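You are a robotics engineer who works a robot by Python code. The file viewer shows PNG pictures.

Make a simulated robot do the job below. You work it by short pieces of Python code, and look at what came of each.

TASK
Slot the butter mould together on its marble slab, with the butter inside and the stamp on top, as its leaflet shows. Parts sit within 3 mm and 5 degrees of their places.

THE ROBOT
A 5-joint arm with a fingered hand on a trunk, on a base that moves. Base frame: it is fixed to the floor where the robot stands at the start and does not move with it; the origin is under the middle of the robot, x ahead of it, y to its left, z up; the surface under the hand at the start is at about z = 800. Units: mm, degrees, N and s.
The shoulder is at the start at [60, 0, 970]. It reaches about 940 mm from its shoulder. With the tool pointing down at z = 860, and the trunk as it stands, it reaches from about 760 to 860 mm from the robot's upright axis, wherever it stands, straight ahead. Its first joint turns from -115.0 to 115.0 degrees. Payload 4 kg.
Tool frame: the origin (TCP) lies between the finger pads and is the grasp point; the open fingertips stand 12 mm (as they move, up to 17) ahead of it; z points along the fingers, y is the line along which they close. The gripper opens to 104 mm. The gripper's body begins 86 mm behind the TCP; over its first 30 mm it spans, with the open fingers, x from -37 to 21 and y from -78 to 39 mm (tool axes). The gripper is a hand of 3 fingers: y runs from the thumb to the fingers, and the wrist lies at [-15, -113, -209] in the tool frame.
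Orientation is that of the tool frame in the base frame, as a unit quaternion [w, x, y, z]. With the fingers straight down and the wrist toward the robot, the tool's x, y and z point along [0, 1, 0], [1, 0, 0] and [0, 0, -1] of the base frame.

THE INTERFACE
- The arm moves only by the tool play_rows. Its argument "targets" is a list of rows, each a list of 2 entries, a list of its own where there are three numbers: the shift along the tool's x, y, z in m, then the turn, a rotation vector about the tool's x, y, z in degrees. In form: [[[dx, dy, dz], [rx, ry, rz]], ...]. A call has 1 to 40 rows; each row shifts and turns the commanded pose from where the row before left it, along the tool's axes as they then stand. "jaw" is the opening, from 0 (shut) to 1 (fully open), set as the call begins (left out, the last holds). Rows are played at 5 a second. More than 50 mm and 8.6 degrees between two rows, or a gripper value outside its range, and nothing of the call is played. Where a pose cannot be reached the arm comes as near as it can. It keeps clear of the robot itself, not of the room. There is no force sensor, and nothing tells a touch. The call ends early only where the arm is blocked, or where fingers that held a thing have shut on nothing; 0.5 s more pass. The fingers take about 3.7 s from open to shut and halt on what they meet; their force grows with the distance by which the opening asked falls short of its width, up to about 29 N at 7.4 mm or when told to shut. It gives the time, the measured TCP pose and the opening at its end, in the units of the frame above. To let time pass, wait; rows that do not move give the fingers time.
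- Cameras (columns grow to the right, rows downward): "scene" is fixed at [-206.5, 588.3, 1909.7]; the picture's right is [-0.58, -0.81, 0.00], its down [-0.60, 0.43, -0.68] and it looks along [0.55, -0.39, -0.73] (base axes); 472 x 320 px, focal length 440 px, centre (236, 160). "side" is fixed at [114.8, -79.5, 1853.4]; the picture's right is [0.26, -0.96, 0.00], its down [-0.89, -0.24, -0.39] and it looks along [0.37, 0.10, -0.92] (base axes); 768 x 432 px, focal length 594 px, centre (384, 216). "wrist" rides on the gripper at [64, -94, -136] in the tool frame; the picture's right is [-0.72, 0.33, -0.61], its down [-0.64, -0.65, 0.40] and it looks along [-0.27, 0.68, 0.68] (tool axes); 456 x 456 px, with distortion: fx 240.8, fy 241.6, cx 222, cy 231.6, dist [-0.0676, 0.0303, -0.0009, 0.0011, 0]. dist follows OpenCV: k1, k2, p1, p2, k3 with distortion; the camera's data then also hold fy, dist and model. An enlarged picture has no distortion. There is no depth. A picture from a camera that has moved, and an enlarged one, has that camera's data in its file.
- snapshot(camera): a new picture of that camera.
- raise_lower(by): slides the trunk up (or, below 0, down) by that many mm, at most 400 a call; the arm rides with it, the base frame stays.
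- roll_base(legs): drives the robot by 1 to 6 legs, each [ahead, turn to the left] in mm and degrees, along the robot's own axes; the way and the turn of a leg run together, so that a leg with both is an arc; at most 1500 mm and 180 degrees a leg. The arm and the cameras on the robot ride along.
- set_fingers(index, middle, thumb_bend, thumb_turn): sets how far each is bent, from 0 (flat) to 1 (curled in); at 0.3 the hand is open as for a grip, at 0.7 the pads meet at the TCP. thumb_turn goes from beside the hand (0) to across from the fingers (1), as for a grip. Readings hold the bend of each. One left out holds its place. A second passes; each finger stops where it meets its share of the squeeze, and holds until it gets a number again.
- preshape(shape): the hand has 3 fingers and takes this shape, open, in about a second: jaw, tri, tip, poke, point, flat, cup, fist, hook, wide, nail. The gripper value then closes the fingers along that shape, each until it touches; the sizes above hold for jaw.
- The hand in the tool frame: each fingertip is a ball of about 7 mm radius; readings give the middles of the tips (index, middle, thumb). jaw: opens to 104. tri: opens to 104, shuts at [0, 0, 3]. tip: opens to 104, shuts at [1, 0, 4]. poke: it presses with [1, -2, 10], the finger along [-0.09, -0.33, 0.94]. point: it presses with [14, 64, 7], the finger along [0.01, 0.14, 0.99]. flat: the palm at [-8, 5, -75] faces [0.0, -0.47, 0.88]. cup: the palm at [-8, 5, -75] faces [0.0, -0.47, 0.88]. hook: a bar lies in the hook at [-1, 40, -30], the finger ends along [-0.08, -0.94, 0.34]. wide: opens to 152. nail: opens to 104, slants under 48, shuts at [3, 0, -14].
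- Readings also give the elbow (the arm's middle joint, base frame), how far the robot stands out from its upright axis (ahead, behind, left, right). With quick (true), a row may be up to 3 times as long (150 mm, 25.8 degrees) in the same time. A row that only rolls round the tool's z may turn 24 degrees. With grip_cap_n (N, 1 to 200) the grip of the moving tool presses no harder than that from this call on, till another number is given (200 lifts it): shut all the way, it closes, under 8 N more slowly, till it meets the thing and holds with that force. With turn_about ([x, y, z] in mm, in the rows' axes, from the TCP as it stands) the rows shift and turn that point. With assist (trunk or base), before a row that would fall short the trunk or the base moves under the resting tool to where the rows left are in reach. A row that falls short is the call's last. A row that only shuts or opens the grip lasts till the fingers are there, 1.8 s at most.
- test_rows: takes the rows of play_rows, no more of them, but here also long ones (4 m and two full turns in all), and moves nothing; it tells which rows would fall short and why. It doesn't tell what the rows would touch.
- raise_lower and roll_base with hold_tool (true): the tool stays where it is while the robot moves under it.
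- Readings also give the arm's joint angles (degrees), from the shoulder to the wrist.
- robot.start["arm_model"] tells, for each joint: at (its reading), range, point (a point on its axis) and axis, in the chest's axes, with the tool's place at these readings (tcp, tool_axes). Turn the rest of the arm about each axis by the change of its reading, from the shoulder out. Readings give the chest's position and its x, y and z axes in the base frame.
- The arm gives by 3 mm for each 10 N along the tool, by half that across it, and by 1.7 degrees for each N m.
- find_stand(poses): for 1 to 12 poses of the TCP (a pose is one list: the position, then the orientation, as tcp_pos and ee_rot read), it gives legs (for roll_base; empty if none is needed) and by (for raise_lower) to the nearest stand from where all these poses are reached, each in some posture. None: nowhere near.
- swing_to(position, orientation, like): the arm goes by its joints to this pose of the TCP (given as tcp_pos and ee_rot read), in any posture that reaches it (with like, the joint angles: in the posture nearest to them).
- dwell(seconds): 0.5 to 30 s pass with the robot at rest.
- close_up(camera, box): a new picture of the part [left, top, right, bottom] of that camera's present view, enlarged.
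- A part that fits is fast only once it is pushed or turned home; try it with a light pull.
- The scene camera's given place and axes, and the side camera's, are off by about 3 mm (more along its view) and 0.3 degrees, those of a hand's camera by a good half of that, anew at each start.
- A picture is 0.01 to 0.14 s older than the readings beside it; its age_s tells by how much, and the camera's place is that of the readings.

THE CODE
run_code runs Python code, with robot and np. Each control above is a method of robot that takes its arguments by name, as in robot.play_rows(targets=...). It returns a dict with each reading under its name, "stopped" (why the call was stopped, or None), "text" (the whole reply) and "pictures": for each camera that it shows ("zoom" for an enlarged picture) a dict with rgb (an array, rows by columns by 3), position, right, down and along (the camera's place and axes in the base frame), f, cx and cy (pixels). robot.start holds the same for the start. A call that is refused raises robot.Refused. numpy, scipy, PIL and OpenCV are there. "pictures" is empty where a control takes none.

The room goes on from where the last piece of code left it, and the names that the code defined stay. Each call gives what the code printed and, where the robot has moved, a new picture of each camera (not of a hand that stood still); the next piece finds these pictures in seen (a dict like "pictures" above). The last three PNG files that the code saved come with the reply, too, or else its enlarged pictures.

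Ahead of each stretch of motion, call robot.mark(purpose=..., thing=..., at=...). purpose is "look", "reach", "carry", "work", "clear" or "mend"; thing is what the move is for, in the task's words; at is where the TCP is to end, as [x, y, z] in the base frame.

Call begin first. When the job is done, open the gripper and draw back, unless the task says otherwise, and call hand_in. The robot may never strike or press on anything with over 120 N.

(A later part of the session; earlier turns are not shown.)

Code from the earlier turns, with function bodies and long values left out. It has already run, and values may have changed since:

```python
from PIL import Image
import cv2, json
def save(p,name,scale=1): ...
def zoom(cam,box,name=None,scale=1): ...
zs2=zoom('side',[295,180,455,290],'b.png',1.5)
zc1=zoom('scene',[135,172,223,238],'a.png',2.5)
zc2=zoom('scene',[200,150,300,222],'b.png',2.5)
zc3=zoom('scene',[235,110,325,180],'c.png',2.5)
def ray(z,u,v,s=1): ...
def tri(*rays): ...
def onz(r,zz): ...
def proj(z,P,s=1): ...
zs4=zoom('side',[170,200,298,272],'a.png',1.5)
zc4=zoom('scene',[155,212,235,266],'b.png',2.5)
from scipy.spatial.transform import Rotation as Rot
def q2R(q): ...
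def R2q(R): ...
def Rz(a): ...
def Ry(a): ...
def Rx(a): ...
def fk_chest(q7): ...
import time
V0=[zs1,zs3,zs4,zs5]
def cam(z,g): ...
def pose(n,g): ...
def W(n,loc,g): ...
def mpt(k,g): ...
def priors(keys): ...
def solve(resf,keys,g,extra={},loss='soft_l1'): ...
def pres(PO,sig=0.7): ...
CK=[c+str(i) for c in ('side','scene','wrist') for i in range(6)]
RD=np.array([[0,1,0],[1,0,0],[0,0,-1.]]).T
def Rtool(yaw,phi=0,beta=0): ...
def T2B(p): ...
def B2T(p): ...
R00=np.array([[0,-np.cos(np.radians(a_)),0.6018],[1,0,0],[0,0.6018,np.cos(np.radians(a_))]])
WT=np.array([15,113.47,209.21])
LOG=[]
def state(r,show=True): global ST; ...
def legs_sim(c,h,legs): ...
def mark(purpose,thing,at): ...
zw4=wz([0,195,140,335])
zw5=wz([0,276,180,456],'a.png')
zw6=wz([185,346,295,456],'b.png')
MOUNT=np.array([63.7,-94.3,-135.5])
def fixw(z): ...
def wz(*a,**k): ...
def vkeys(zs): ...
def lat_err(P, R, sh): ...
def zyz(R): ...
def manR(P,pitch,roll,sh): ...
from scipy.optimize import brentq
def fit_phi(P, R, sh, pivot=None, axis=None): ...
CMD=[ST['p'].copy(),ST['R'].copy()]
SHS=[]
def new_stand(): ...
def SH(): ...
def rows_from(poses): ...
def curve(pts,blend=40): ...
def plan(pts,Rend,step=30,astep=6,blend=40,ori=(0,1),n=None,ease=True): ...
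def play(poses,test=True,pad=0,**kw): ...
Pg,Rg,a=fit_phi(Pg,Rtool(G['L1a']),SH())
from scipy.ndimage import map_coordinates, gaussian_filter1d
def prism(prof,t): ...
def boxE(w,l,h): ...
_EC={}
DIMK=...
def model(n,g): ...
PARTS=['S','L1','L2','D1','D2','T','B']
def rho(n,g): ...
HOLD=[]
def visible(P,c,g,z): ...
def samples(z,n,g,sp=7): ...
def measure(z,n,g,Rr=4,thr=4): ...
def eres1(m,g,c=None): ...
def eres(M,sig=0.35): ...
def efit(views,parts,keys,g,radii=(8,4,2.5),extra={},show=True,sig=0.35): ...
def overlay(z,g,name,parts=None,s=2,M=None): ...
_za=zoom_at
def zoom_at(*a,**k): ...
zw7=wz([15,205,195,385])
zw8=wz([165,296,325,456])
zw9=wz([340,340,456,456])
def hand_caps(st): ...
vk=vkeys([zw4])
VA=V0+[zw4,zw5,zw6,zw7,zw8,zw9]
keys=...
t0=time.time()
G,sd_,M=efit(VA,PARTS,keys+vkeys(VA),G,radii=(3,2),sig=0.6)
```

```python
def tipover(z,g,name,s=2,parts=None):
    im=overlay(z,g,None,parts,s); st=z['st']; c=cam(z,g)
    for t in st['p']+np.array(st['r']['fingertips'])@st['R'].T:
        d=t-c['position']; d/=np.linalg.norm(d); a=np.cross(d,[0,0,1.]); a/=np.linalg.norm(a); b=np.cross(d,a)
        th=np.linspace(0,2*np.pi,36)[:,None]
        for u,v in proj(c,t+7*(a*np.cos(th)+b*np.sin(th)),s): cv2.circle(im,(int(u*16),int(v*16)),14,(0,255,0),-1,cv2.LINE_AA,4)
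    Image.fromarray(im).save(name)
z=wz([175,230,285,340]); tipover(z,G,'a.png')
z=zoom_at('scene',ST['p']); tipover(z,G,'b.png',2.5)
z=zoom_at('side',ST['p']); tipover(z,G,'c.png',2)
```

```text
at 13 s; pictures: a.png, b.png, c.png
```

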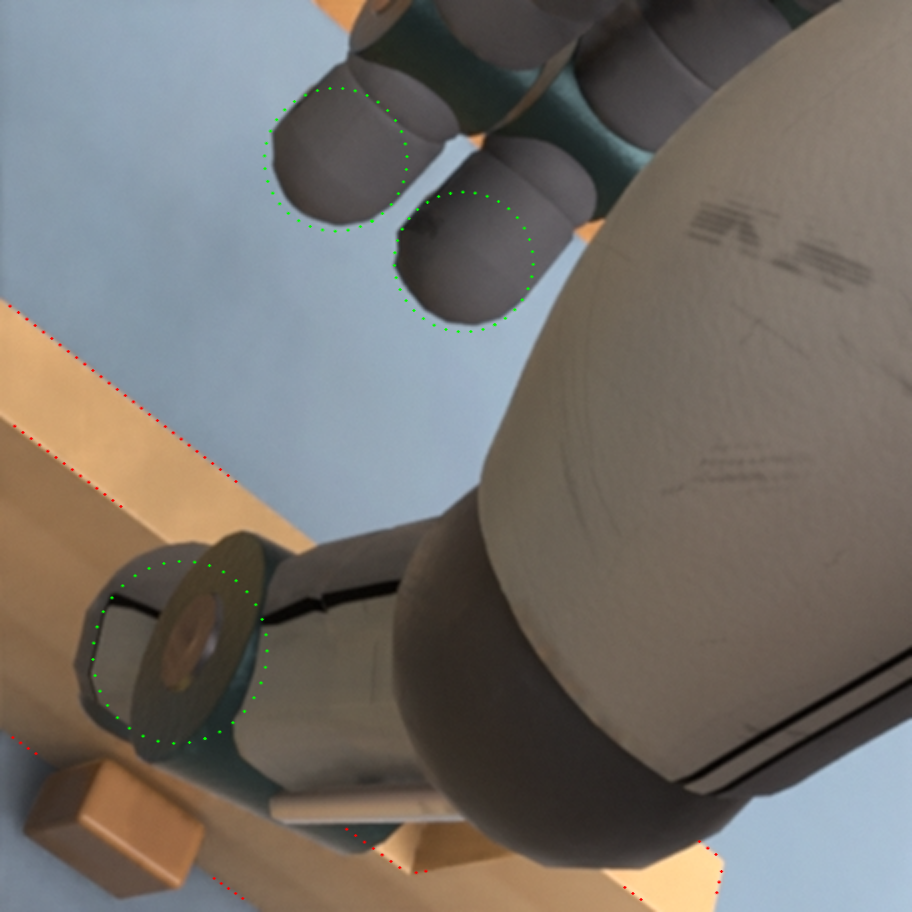

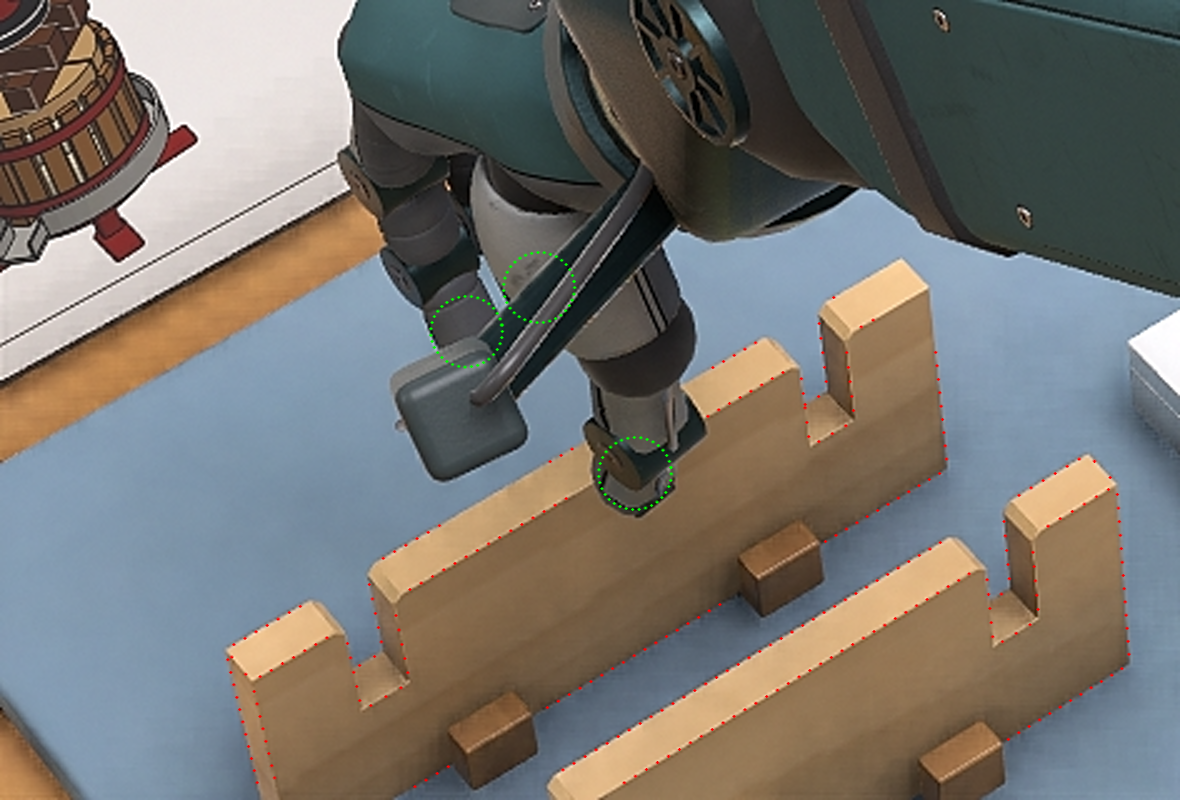

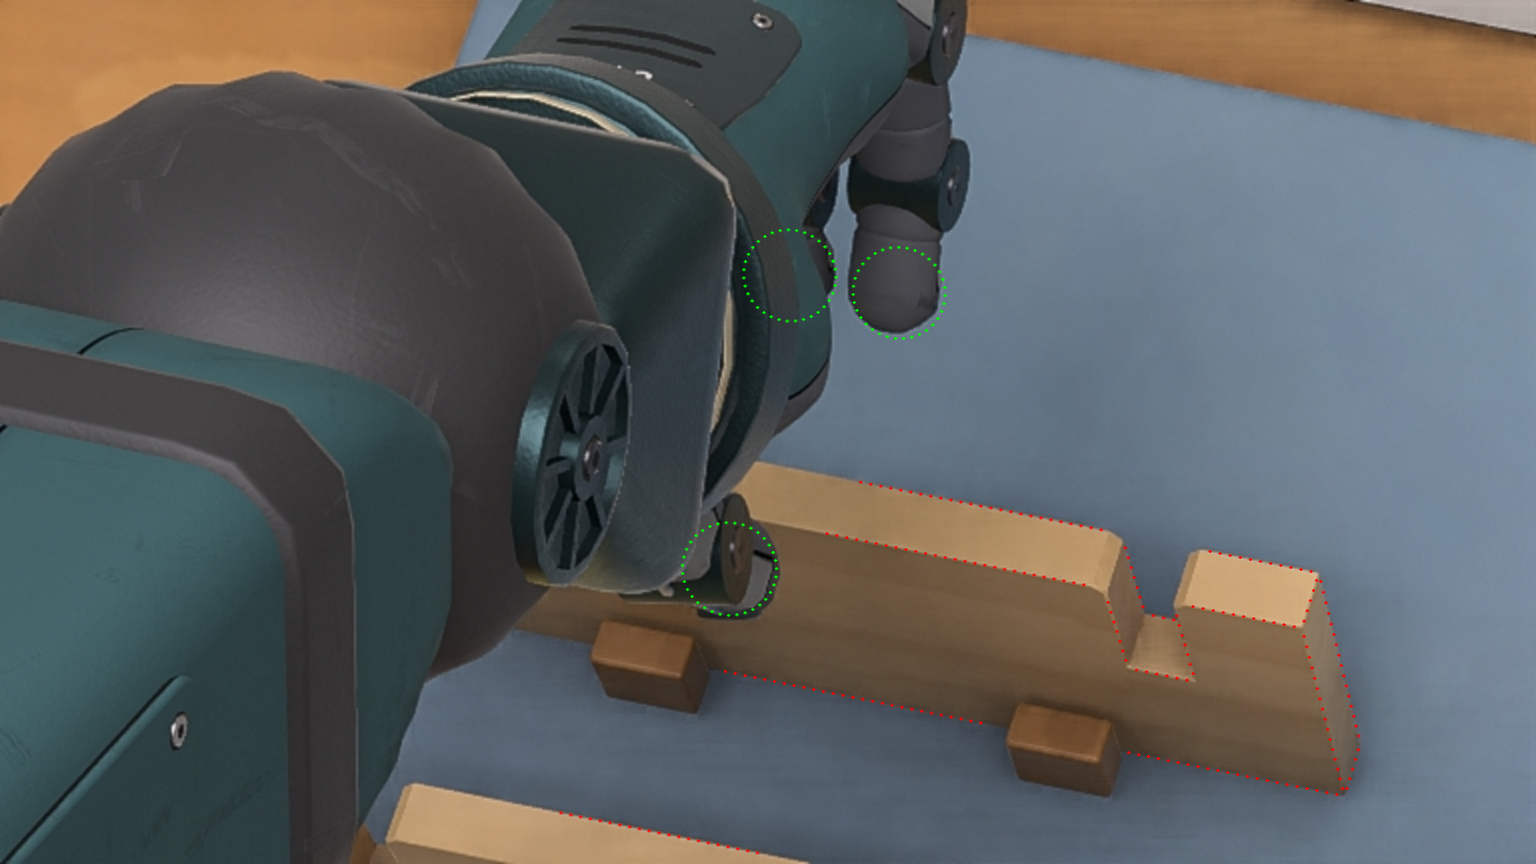

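```python
def sync(): CMD[0]=ST['p'].copy(); CMD[1]=ST['R'].copy()
G.update(GL=162.0)
sync()
Pg=W('L1',[0,2.5,G['LH']-15],G); Pg,Rg,a=fit_phi(Pg,Rtool(G['L1a']),SH()); print(a)
r=play(plan([Pg],Rg,step=14))
r=play([],test=False,pad=1,jaw=0,grip_cap_n=15); print(r['text'])
```

```text
-0.3139334501965081
t 14.4 stopped: None | tcpT [576.91 239.72 859.9 ] yaw/pitch/roll T [ 0.07  0.17 -0.32] grip 35.2 q [75.6, 22.1, 0.0, 108.1, 0.0, 12.9, -0.4]
   baseT [ -8.62 169.33 969.22] headT 75.35 shT [  6.55 227.38 969.22] | chest [ -9.44 169.6  970.4 ] odo [-11.3, 169.7, 78.5] tips [[6.2, 24.9, 4.0], [-11.2, 25.6, 4.0], [-0.1, -26.5, 2.8]]
   rows 4 meas-cmd T [-0.22 -0.3   2.24] [-0.01  0.17 -0.07]
t 16.5 stopped: None | tcpT [576.9  239.52 859.8 ] yaw/pitch/roll T [ 0.07  0.17 -0.16] grip 2.5 q [75.6, 22.1, 0.0, 108.1, 0.0, 12.8, -0.4]
   baseT [ -9.   169.14 968.92] headT 75.35 shT [  6.18 227.19 968.92] | chest [ -9.44 169.6  970.4 ] odo [-11.3, 169.7, 78.5] tips [[7.1, 7.3, 3.9], [-11.5, 8.3, 3.8], [1.2, -12.2, 3.4]]
   rows 1 meas-cmd T [-0.23 -0.5   2.14] [ 0.16  0.17 -0.07]
clock: 16.5
tcp_pos: [563.9, 268.7, 859.8]
ee_rot: [0.0, 0.688, 0.725, -0.002]
grip_width: 2.5
shape: jaw
bend: [0.69, 0.69, 0.68, 1.0]
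fingertips: [[7.1, 7.3, 3.9], [-11.5, 8.3, 3.8], [1.2, -12.2, 3.4]]
joint angles: [75.6, 22.1, 0.0, 108.1, 0.0, 12.8, -0.4]
elbow: [156.8, 235.5, 1268.8]
joints allow a turn about the tool's z of: [0.0, 0.0]
trunk travel left (down, up): [-483.0, 507.0]
robot x, y, heading: [-11.3, 169.7, 78.5]
stands out: [286.0, 286.0, 326.0, 601.0]
chest position: [-18.1, 168.9, 970.4]
chest axes: [[0.2029, 0.9792, 0.0], [-0.9792, 0.2029, 0.0001], [0.0001, 0.0, 1.0]]
at 17 s; pictures: scene, wrist, side
```

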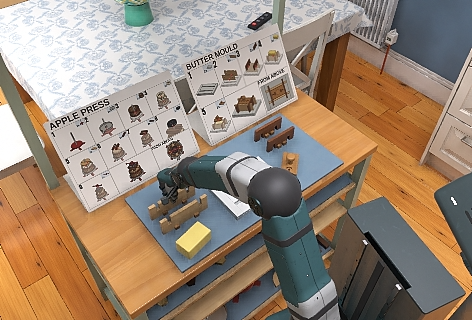

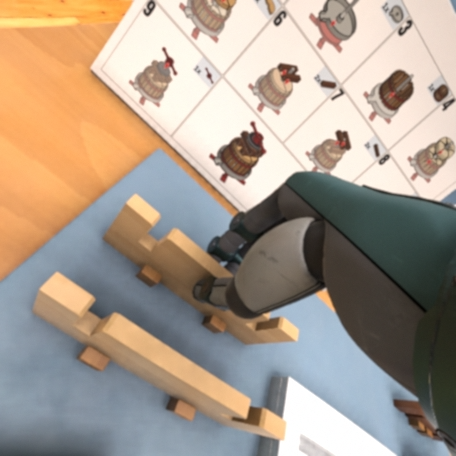

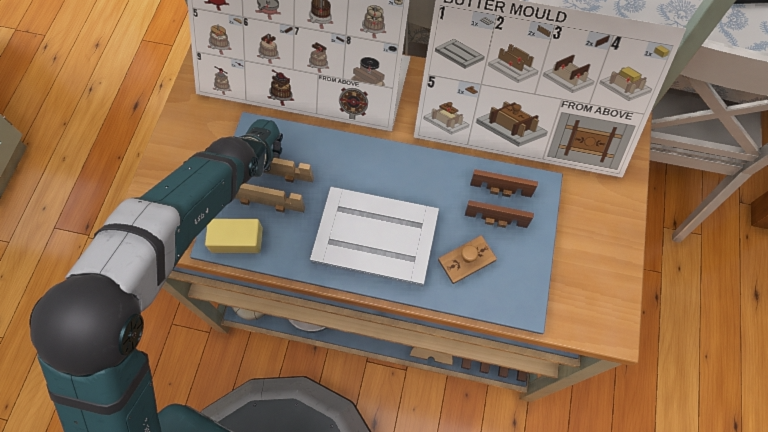

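```python
# undo my sync: the robot keeps its own commanded pose between calls
s5=LOG[4]; dR=s5['cmd'][1]@s5['R'].T
CMD[0]=s5['cmd'][0]+dR@(CMD[0]-s5['p']); CMD[1]=dR@CMD[1]
print(B2T(ST['p']-CMD[0]),B2T(Rot.from_matrix(ST['R']@CMD[1].T).as_rotvec(degrees=True)))
WM=np.stack([zw7['right'],zw7['down'],zw7['along']],1); WM=zw7['st']['R'].T@WM
def wuv(P):
    x=((np.atleast_2d(P)-ST['p'])@ST['R']-MOUNT)@WM
    return cv2.projectPoints(x,np.zeros(3),np.zeros(3),np.array([[240.8,0,222],[0,241.6,231.6],[0,0,1]]),np.array([-0.0676,0.0303,-0.0009,0.0011,0]))[0][:,0]
def wz_at(P,size=130,name=None):
    u,v=wuv(P)[0]; h=size/2; u=min(max(u,h),456-h); v=min(max(v,h),456-h)
    return wz([u-h,v-h,u+h,v+h],name)
PK=lambda n:[n+s for s in('x','y','z','a','rx','ry')]
def setpose(n,p,R,g):
    a,ry,rx=Rot.from_matrix(R).as_euler('ZYX',degrees=True); g.update(dict(zip(PK(n),[p[0],p[1],p[2]-g['zm'],a,rx,ry])))
def rel(n,g=None,ref='S'):
    g=g or G; p,R=pose(n,g); ps,Rs=pose(ref,g); return Rs.T@(p-ps)-[0,0,g['SH']],Rot.from_matrix(Rs.T@R).as_euler('ZYX',degrees=True)
def vis_tool(z,g):
    # tool pose as the wrist picture gives it
    c=cam(z,g); Mc=np.stack([c['right'],c['down'],c['along']],1); d=np.array([g['wrist'+str(i)] for i in range(6)])
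    R=Mc@(WM@Rot.from_rotvec(np.radians(d[3:])).as_matrix()).T; U,_,Vt=np.linalg.svd(R); R=U@Vt
    return c['position']-R@(MOUNT+WM@d[:3]),R
HELD={}
def look(n,free=None,wpts=None,size=140,radii=(10,5,2.5,2),held=False,ctr=None,coarse=True):
    global G,VW,VT
    free=[n] if free is None else free
    if held and n in HELD: setpose(n,ST['p']+ST['R']@HELD[n][0],ST['R']@HELD[n][1],G)
    L={'L':55,'D':38,'B':25,'T':25,'S':50}[n[0]]; ctr=W(n,[0,0,20],G) if ctr is None else ctr
    wp=wpts if wpts is not None else [W(n,[-15,L,15],G),W(n,[-15,-L,15],G)]
    VW=[wz_at(p,size) for p in wp]+[zoom_at('scene',ctr),zoom_at('side',ctr)]; zf=wz_at(ctr,300)
    vk=vkeys(VW); ks=sum([PK(f) for f in free],[])
    ex={k:(0,1.5 if int(k[-1])<3 else .15) for k in vk}; ex.update({k:(G[k],5) for k in ks})
    if coarse:
        lo=[zf,zoom_at('scene',ctr,3),zoom_at('side',ctr,2.5)]
        G,_,_=efit(lo,PARTS,vk+ks,G,radii=(7,4,3),extra=ex,show=False,sig=1.)
    G,sd,M=efit(VW+[zf],PARTS,vk+ks,G,radii=radii[1:] if coarse else radii,extra=ex)
    VW.append(zf); VT=vis_tool(VW[0],G); ST['vt']=VT
    print('vision-reading T',B2T(VT[0]-ST['p']),B2T(Rot.from_matrix(VT[1]@ST['R'].T).as_rotvec(degrees=True)))
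    for f in free: print(f,'rel slab',*rel(f),'sd',np.array([sd[k] for k in PK(f)]))
    p,R=pose(n,G); h=(VT[1].T@(p-VT[0]),VT[1].T@R)
    print('in hand',h[0],Rot.from_matrix(RD@h[1]).as_euler('ZYX',degrees=True))
    if held: HELD[n]=h
    Image.fromarray(np.hstack([overlay(z,G,None,s=1.7) for z in VW[:len(wp)][:2]])).save('a.png')
    overlay(VW[len(wp)],G,'b.png',s=2.2); overlay(VW[len(wp)+1],G,'c.png',s=1.4)
G0=dict(G); print(rel('L1'))
look('L1',held=True)
```

```text
[-0.28 -1.75 -0.63] [ 0.2  -0.15 -0.07]
(array([ 89.99, 224.92, -21.42]), array([0.01, 0.  , 0.  ]))
edge pts 1202 median px 0.14 out 0.01
vision-reading T [ 0.57  1.42 -0.25] [-0.07 -0.16  0.08]
L1 rel slab [ 89.94 225.17 -21.38] [ 0.36 -2.02 -0.05] sd [0.03 0.03 0.05 0.02 0.03 0.02]
in hand [-2.97 -0.39 46.46] [ 0.33 -2.03  0.19]
at 17 s; pictures: a.png, b.png, c.png
```

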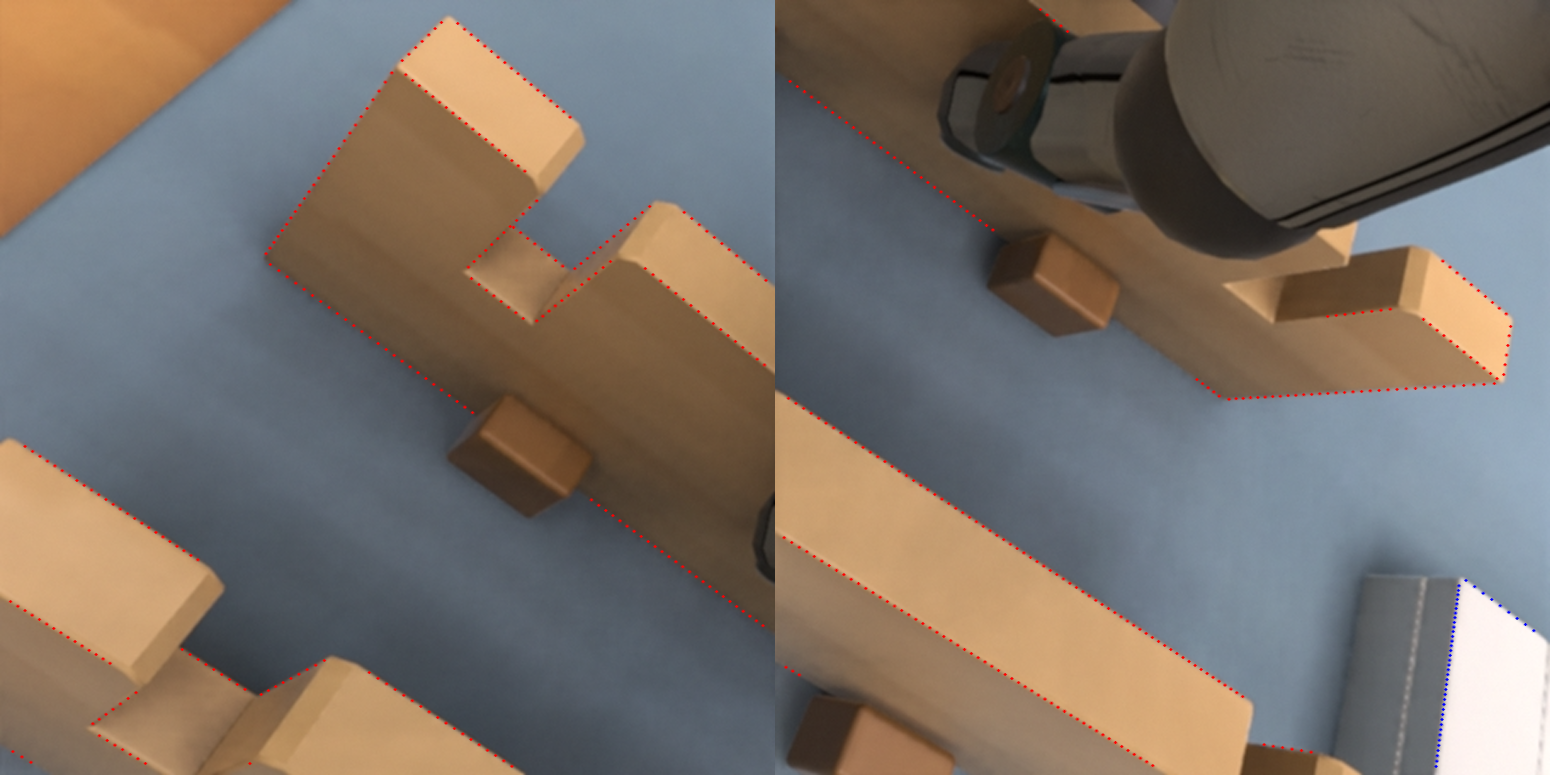

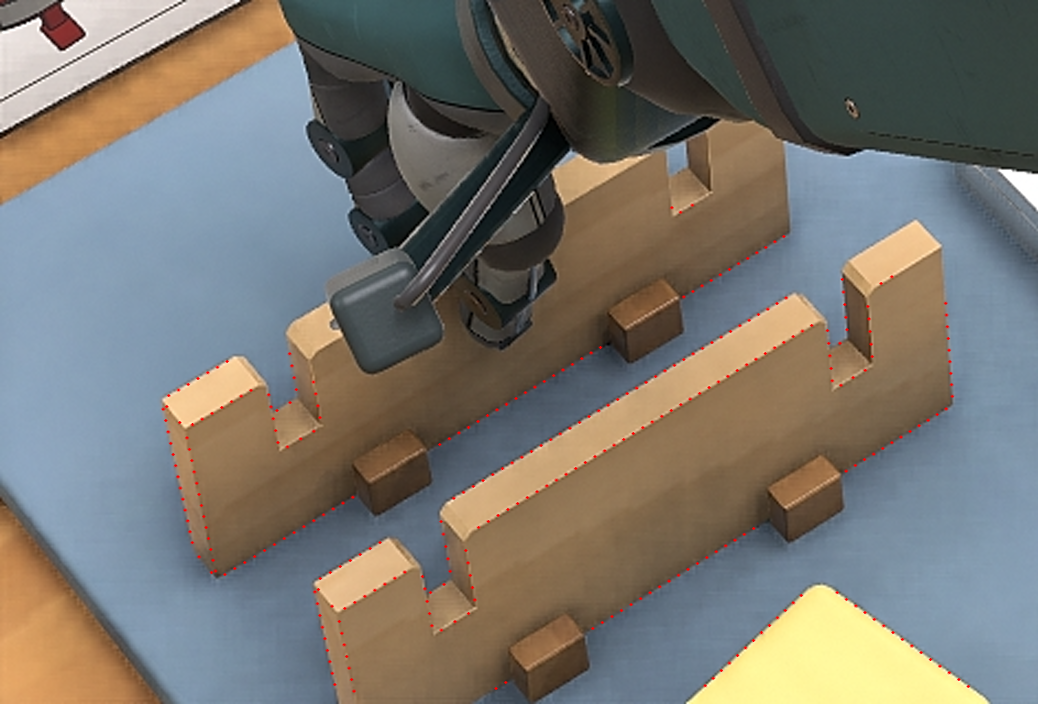

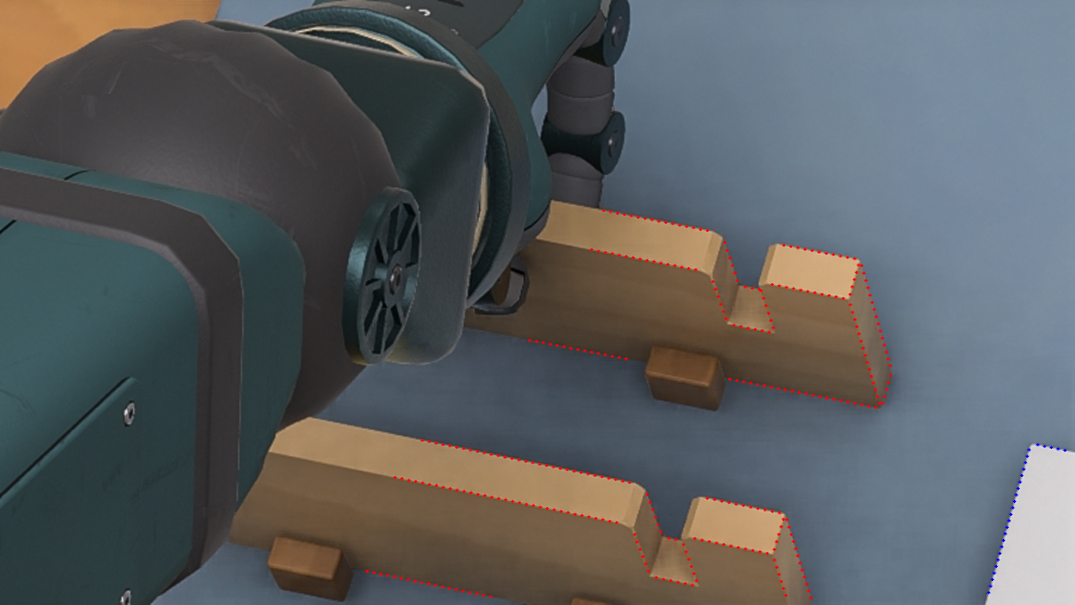

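```python
mark('carry','far light side board to the far groove of the marble slab',W('S',[33.5,0,G['SH']-6+46],G))
r=play(plan([CMD[0]+[0,0,45]],CMD[1],step=10))
look('L1',held=True)
```

```text
t 18.0 stopped: None | tcpT [577.02 240.02 904.  ] yaw/pitch/roll T [ 0.07  0.17 -0.32] grip 2.3 q [75.7, 18.3, 0.0, 105.4, 0.0, 19.4, -0.5]
   baseT [ -9.   170.49 968.56] headT 75.37 shT [  6.15 228.54 968.56] | chest [ -9.54 169.61 970.4 ] odo [-11.3, 169.7, 78.5] tips [[7.1, 7.3, 3.9], [-11.1, 9.7, 3.5], [1.2, -12.2, 3.4]]
   rows 6 meas-cmd T [-0.16 -1.26 -1.43] [ 0.04 -0.15 -0.07]
edge pts 1114 median px 0.13 out 0.01
vision-reading T [ 0.54 -0.29  0.86] [ 0.03 -0.17  0.08]
L1 rel slab [ 89.31 224.35  23.78] [ 2.24 -1.06  0.25] sd [0.02 0.02 0.05 0.02 0.03 0.02]
in hand [-2.53 -1.12 46.61] [ 2.21 -1.08  0.54]
at 18 s; pictures: scene, wrist, side, a.png, b.png, c.png
```

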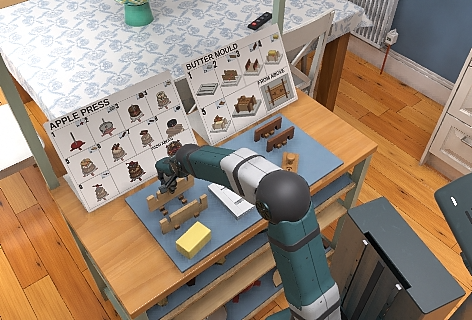

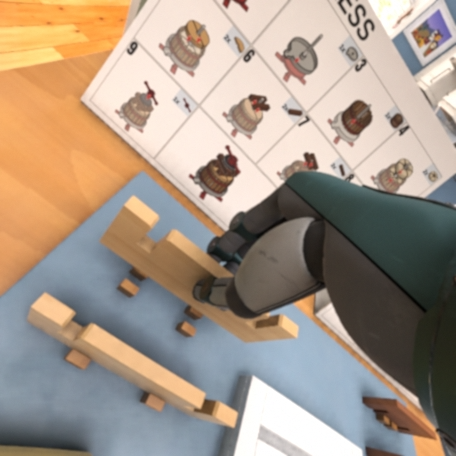

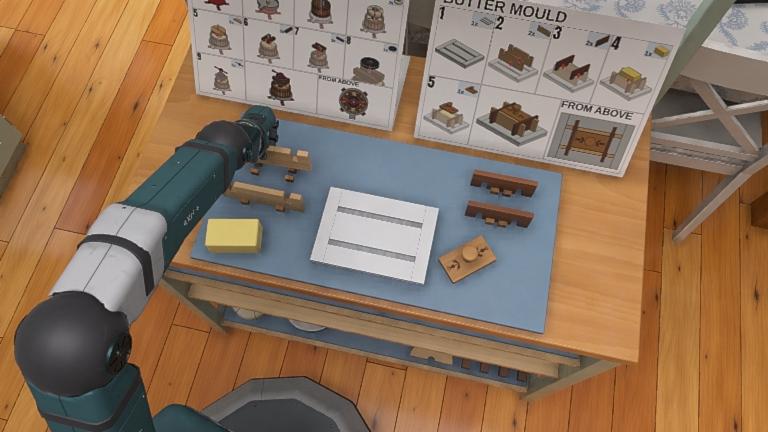

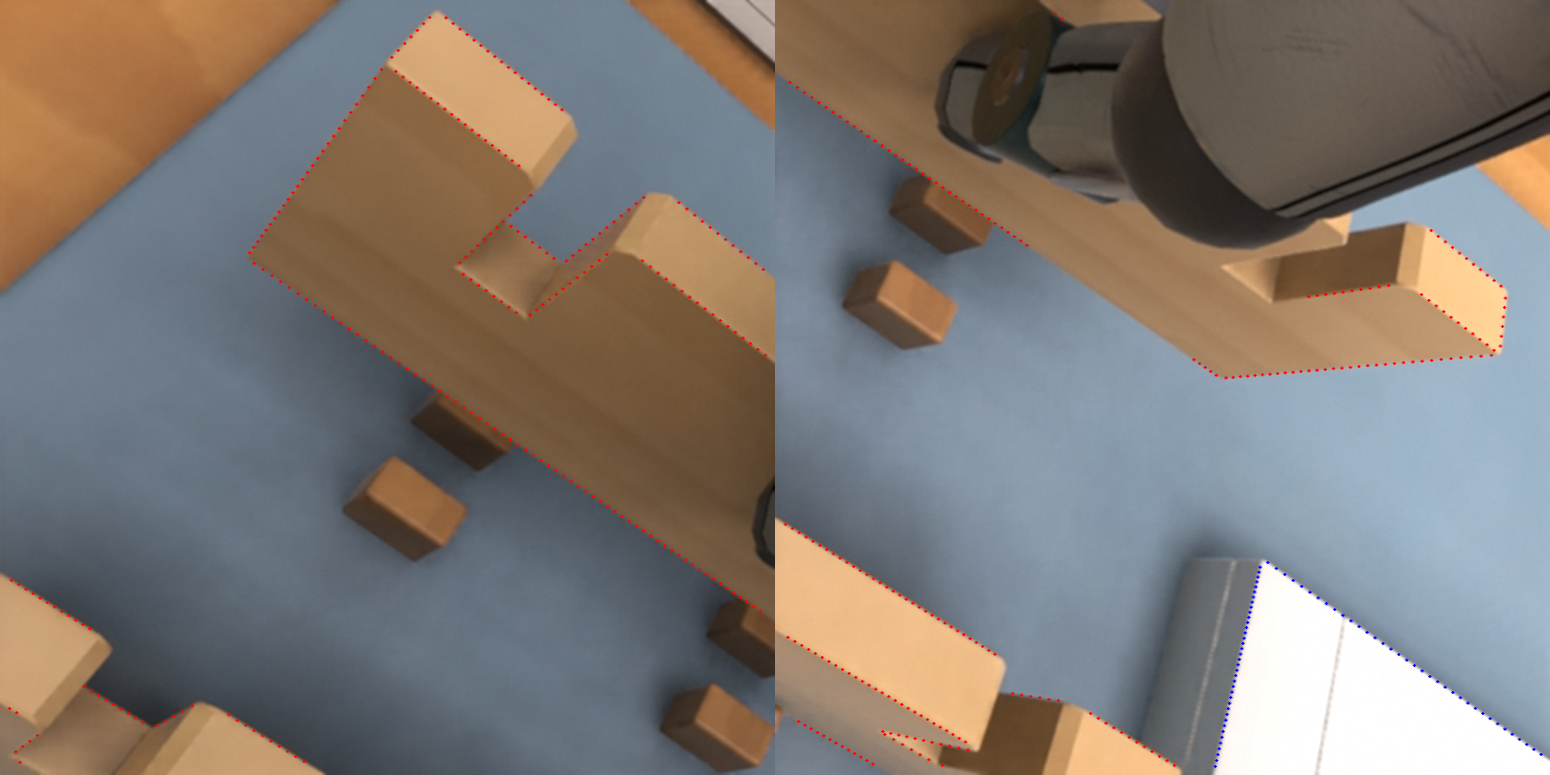

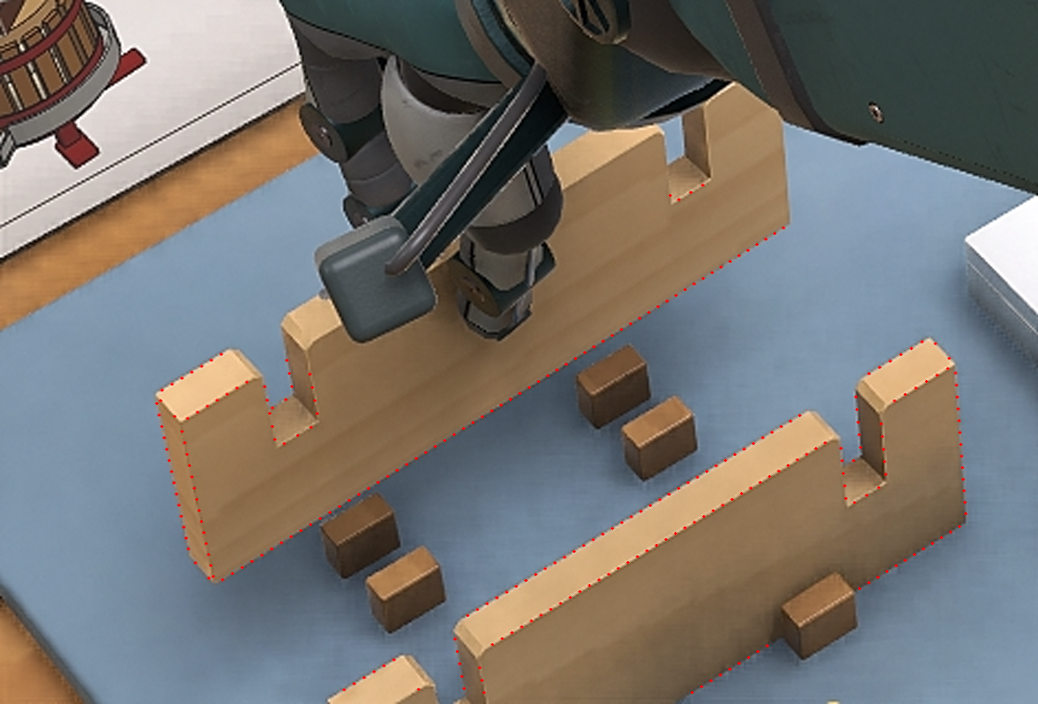

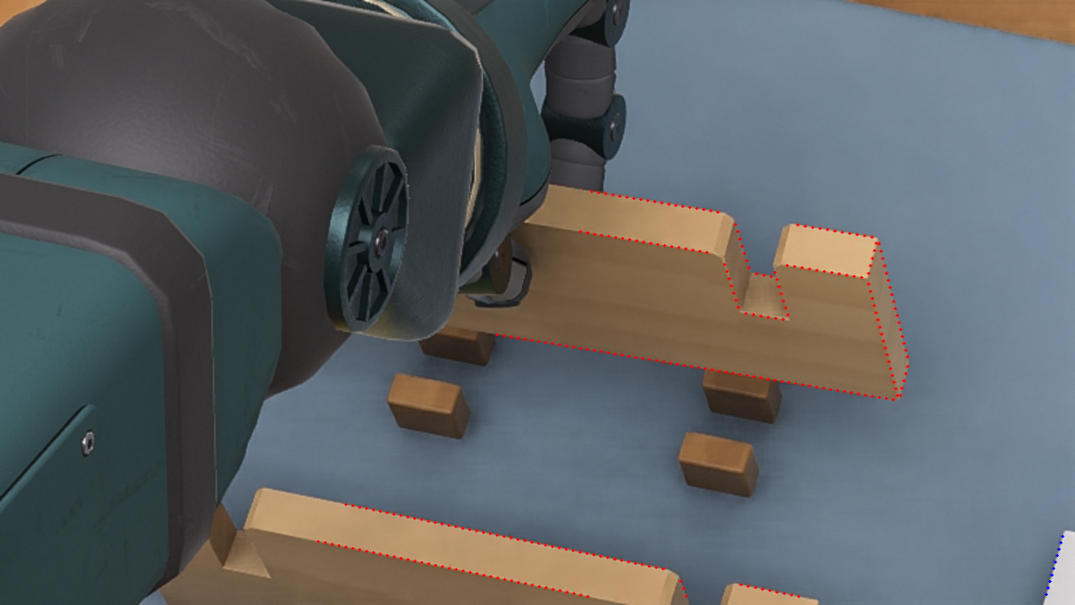

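```python
def tool_for(n,loc,yaw=0,ry=0,rx=0):
    ps,Rs=pose('S',G); Rp=Rs@Rz(yaw)@Ry(ry)@Rx(rx); pp=ps+Rs@(np.array(loc,float)+[0,0,G['SH']])
    R=Rp@HELD[n][1].T; return pp-R@HELD[n][0],R,pp,Rp
def drive(legs,**kw):
    old=ST; r=robot.roll_base(legs=[[float(a),float(b)] for a,b in legs],**kw); state(r)
    c,h,s=legs_sim(old['c'],old['h'],legs); print('   landed off T',B2T([*(ST['sh'][:2]-s),0]),'head %.2f'%(ST['h']-h))
    if r['stopped']: print(r['text'])
    new_stand(); return r
P,R,pp,Rp=tool_for('L1',[33.5,0,3])
e,az,d=lat_err(P,R,SH()); leg=e/np.sin(np.radians(ST['h']-az)); print(e,az,d,leg)
r=drive([[leg,0]]); print(lat_err(P,R,SH()))
look('L1',held=True)
```

```text
-200.53280104252363 0.042400587498571084 417.4974496706626 -204.81971516921783
t 19.6 stopped: None | tcpT [526.4   47.15 905.3 ] yaw/pitch/roll T [ 0.07  0.17 -0.32] grip 1.8 q [75.7, 18.2, 0.0, 105.5, 0.0, 19.4, -0.5]
   baseT [-59.08 -22.38 969.61] headT 75.37 shT [-43.93  35.67 969.61] | chest [-58.45 -22.94 970.5 ] odo [-58.5, -26.5, 78.2] tips [[5.8, 7.4, 4.4], [-10.6, 8.2, 3.5], [1.2, -12.2, 3.4]]
   landed off T [1.65 5.31 0.  ] head 0.00
(-6.049364377114497, np.float64(0.042400587498571084), 458.0615700793536)
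edge pts 1506 median px 0.13 out 0.01
vision-reading T [ 0.64  0.34 -0.87] [ 0.1  -0.1   0.14]
L1 rel slab [37.95 30.38 23.43] [-0.58 -1.06 -1.52] sd [0.02 0.02 0.04 0.01 0.02 0.02]
in hand [-4.45 -1.46 46.53] [-0.67 -1.13 -1.3 ]
at 20 s; pictures: scene, wrist, side, a.png, b.png, c.png
```

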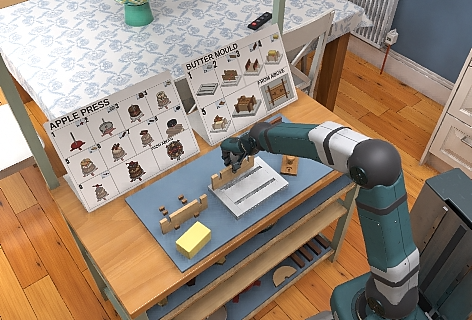

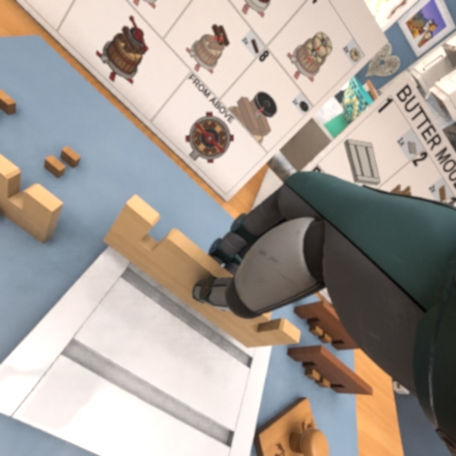

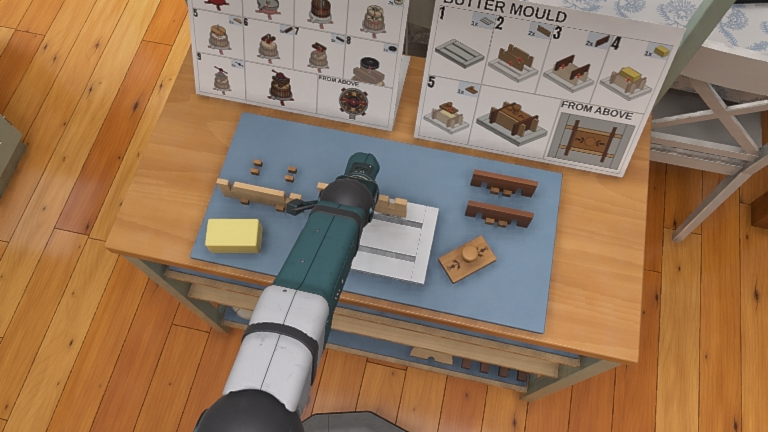

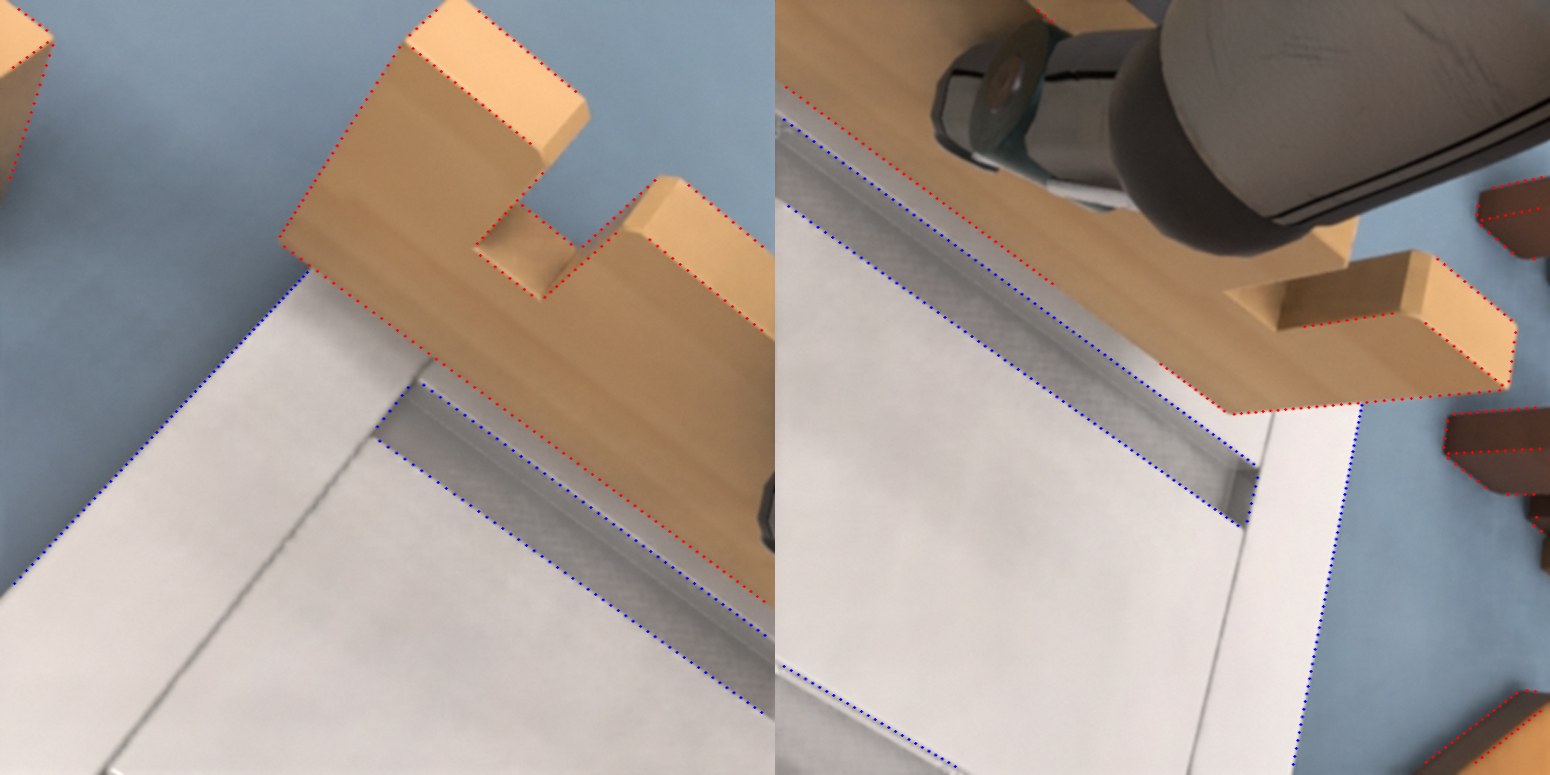

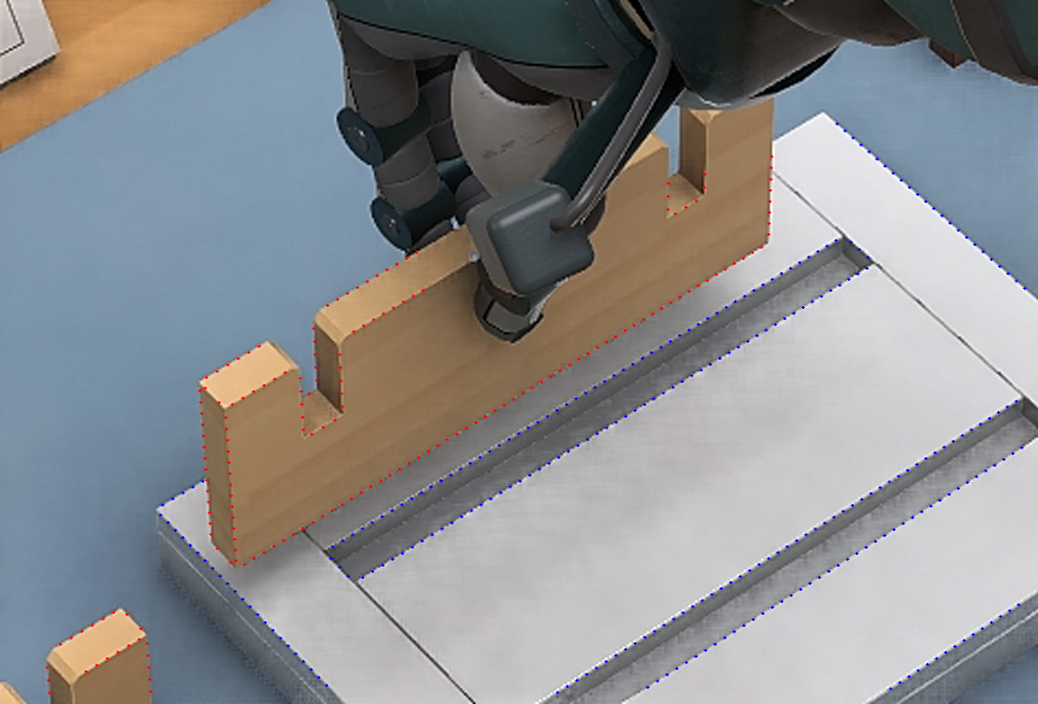

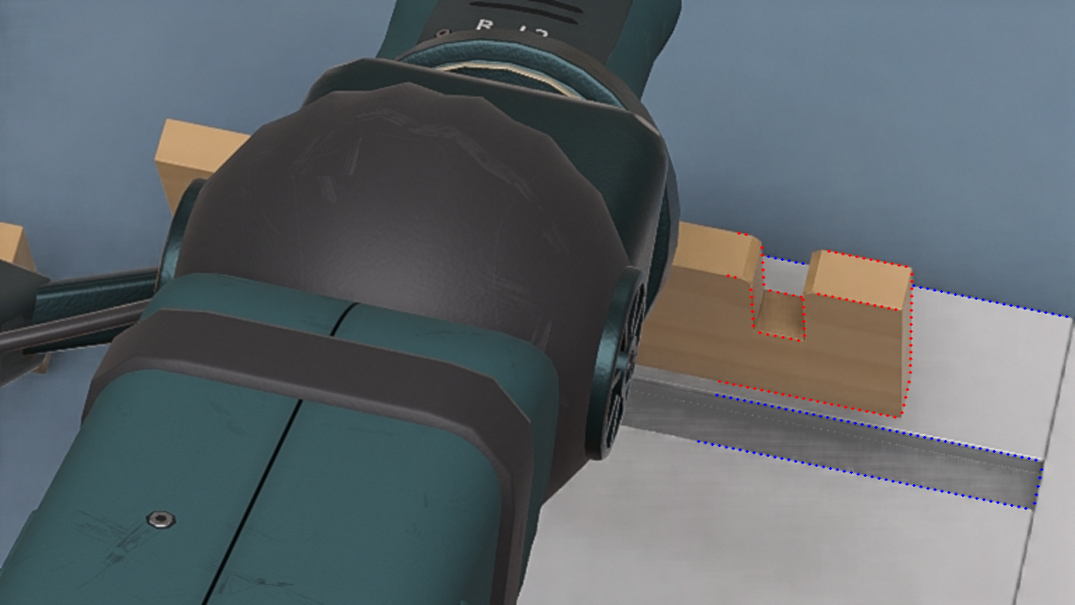

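```python
P,R,pp,Rp=tool_for('L1',[33.5,0,3],rx=-0.7)
e,az,d=lat_err(P,R,SH()); leg=e/np.sin(np.radians(ST['h']-az)); print(e,az,d,leg)
r=drive([[leg,0]]); print(lat_err(P,R,SH()))
look('L1',held=True)
P,R,pp,Rp=tool_for('L1',[33.5,0,4]); print(fit_phi(P,R,SH(),pp,Rp[:,0])[2])
```

```text
-51.17948823449322 4.579062901380764 457.00627898179965 -53.31729142280241
t 20.8 stopped: None | tcpT [512.2   -5.19 905.1 ] yaw/pitch/roll T [ 0.07  0.17 -0.32] grip 1.9 q [75.7, 18.2, 0.0, 105.5, 0.0, 19.4, -0.5]
   baseT [-73.28 -74.73 969.41] headT 75.37 shT [-58.12 -16.67 969.41] | chest [-71.96 -73.62 969.5 ] odo [-69.8, -74.3, 78.3] tips [[5.8, 7.4, 4.4], [-10.6, 8.2, 3.5], [1.2, -12.2, 3.4]]
   landed off T [-0.73 -0.75  0.  ] head 0.00
(0.7332432758736283, np.float64(4.579062901380764), 472.70081010358103)
edge pts 1459 median px 0.15 out 0.03
vision-reading T [ 1.36  0.43 -0.39] [ 0.12 -0.13  0.09]
L1 rel slab [ 24.29 -21.98  23.66] [-0.85 -0.98 -1.64] sd [0.02 0.02 0.04 0.01 0.03 0.02]
in hand [-4.6  -1.54 46.59] [-0.88 -1.03 -1.44]
-0.9216109265588278
at 21 s; pictures: scene, wrist, side, a.png, b.png, c.png
```

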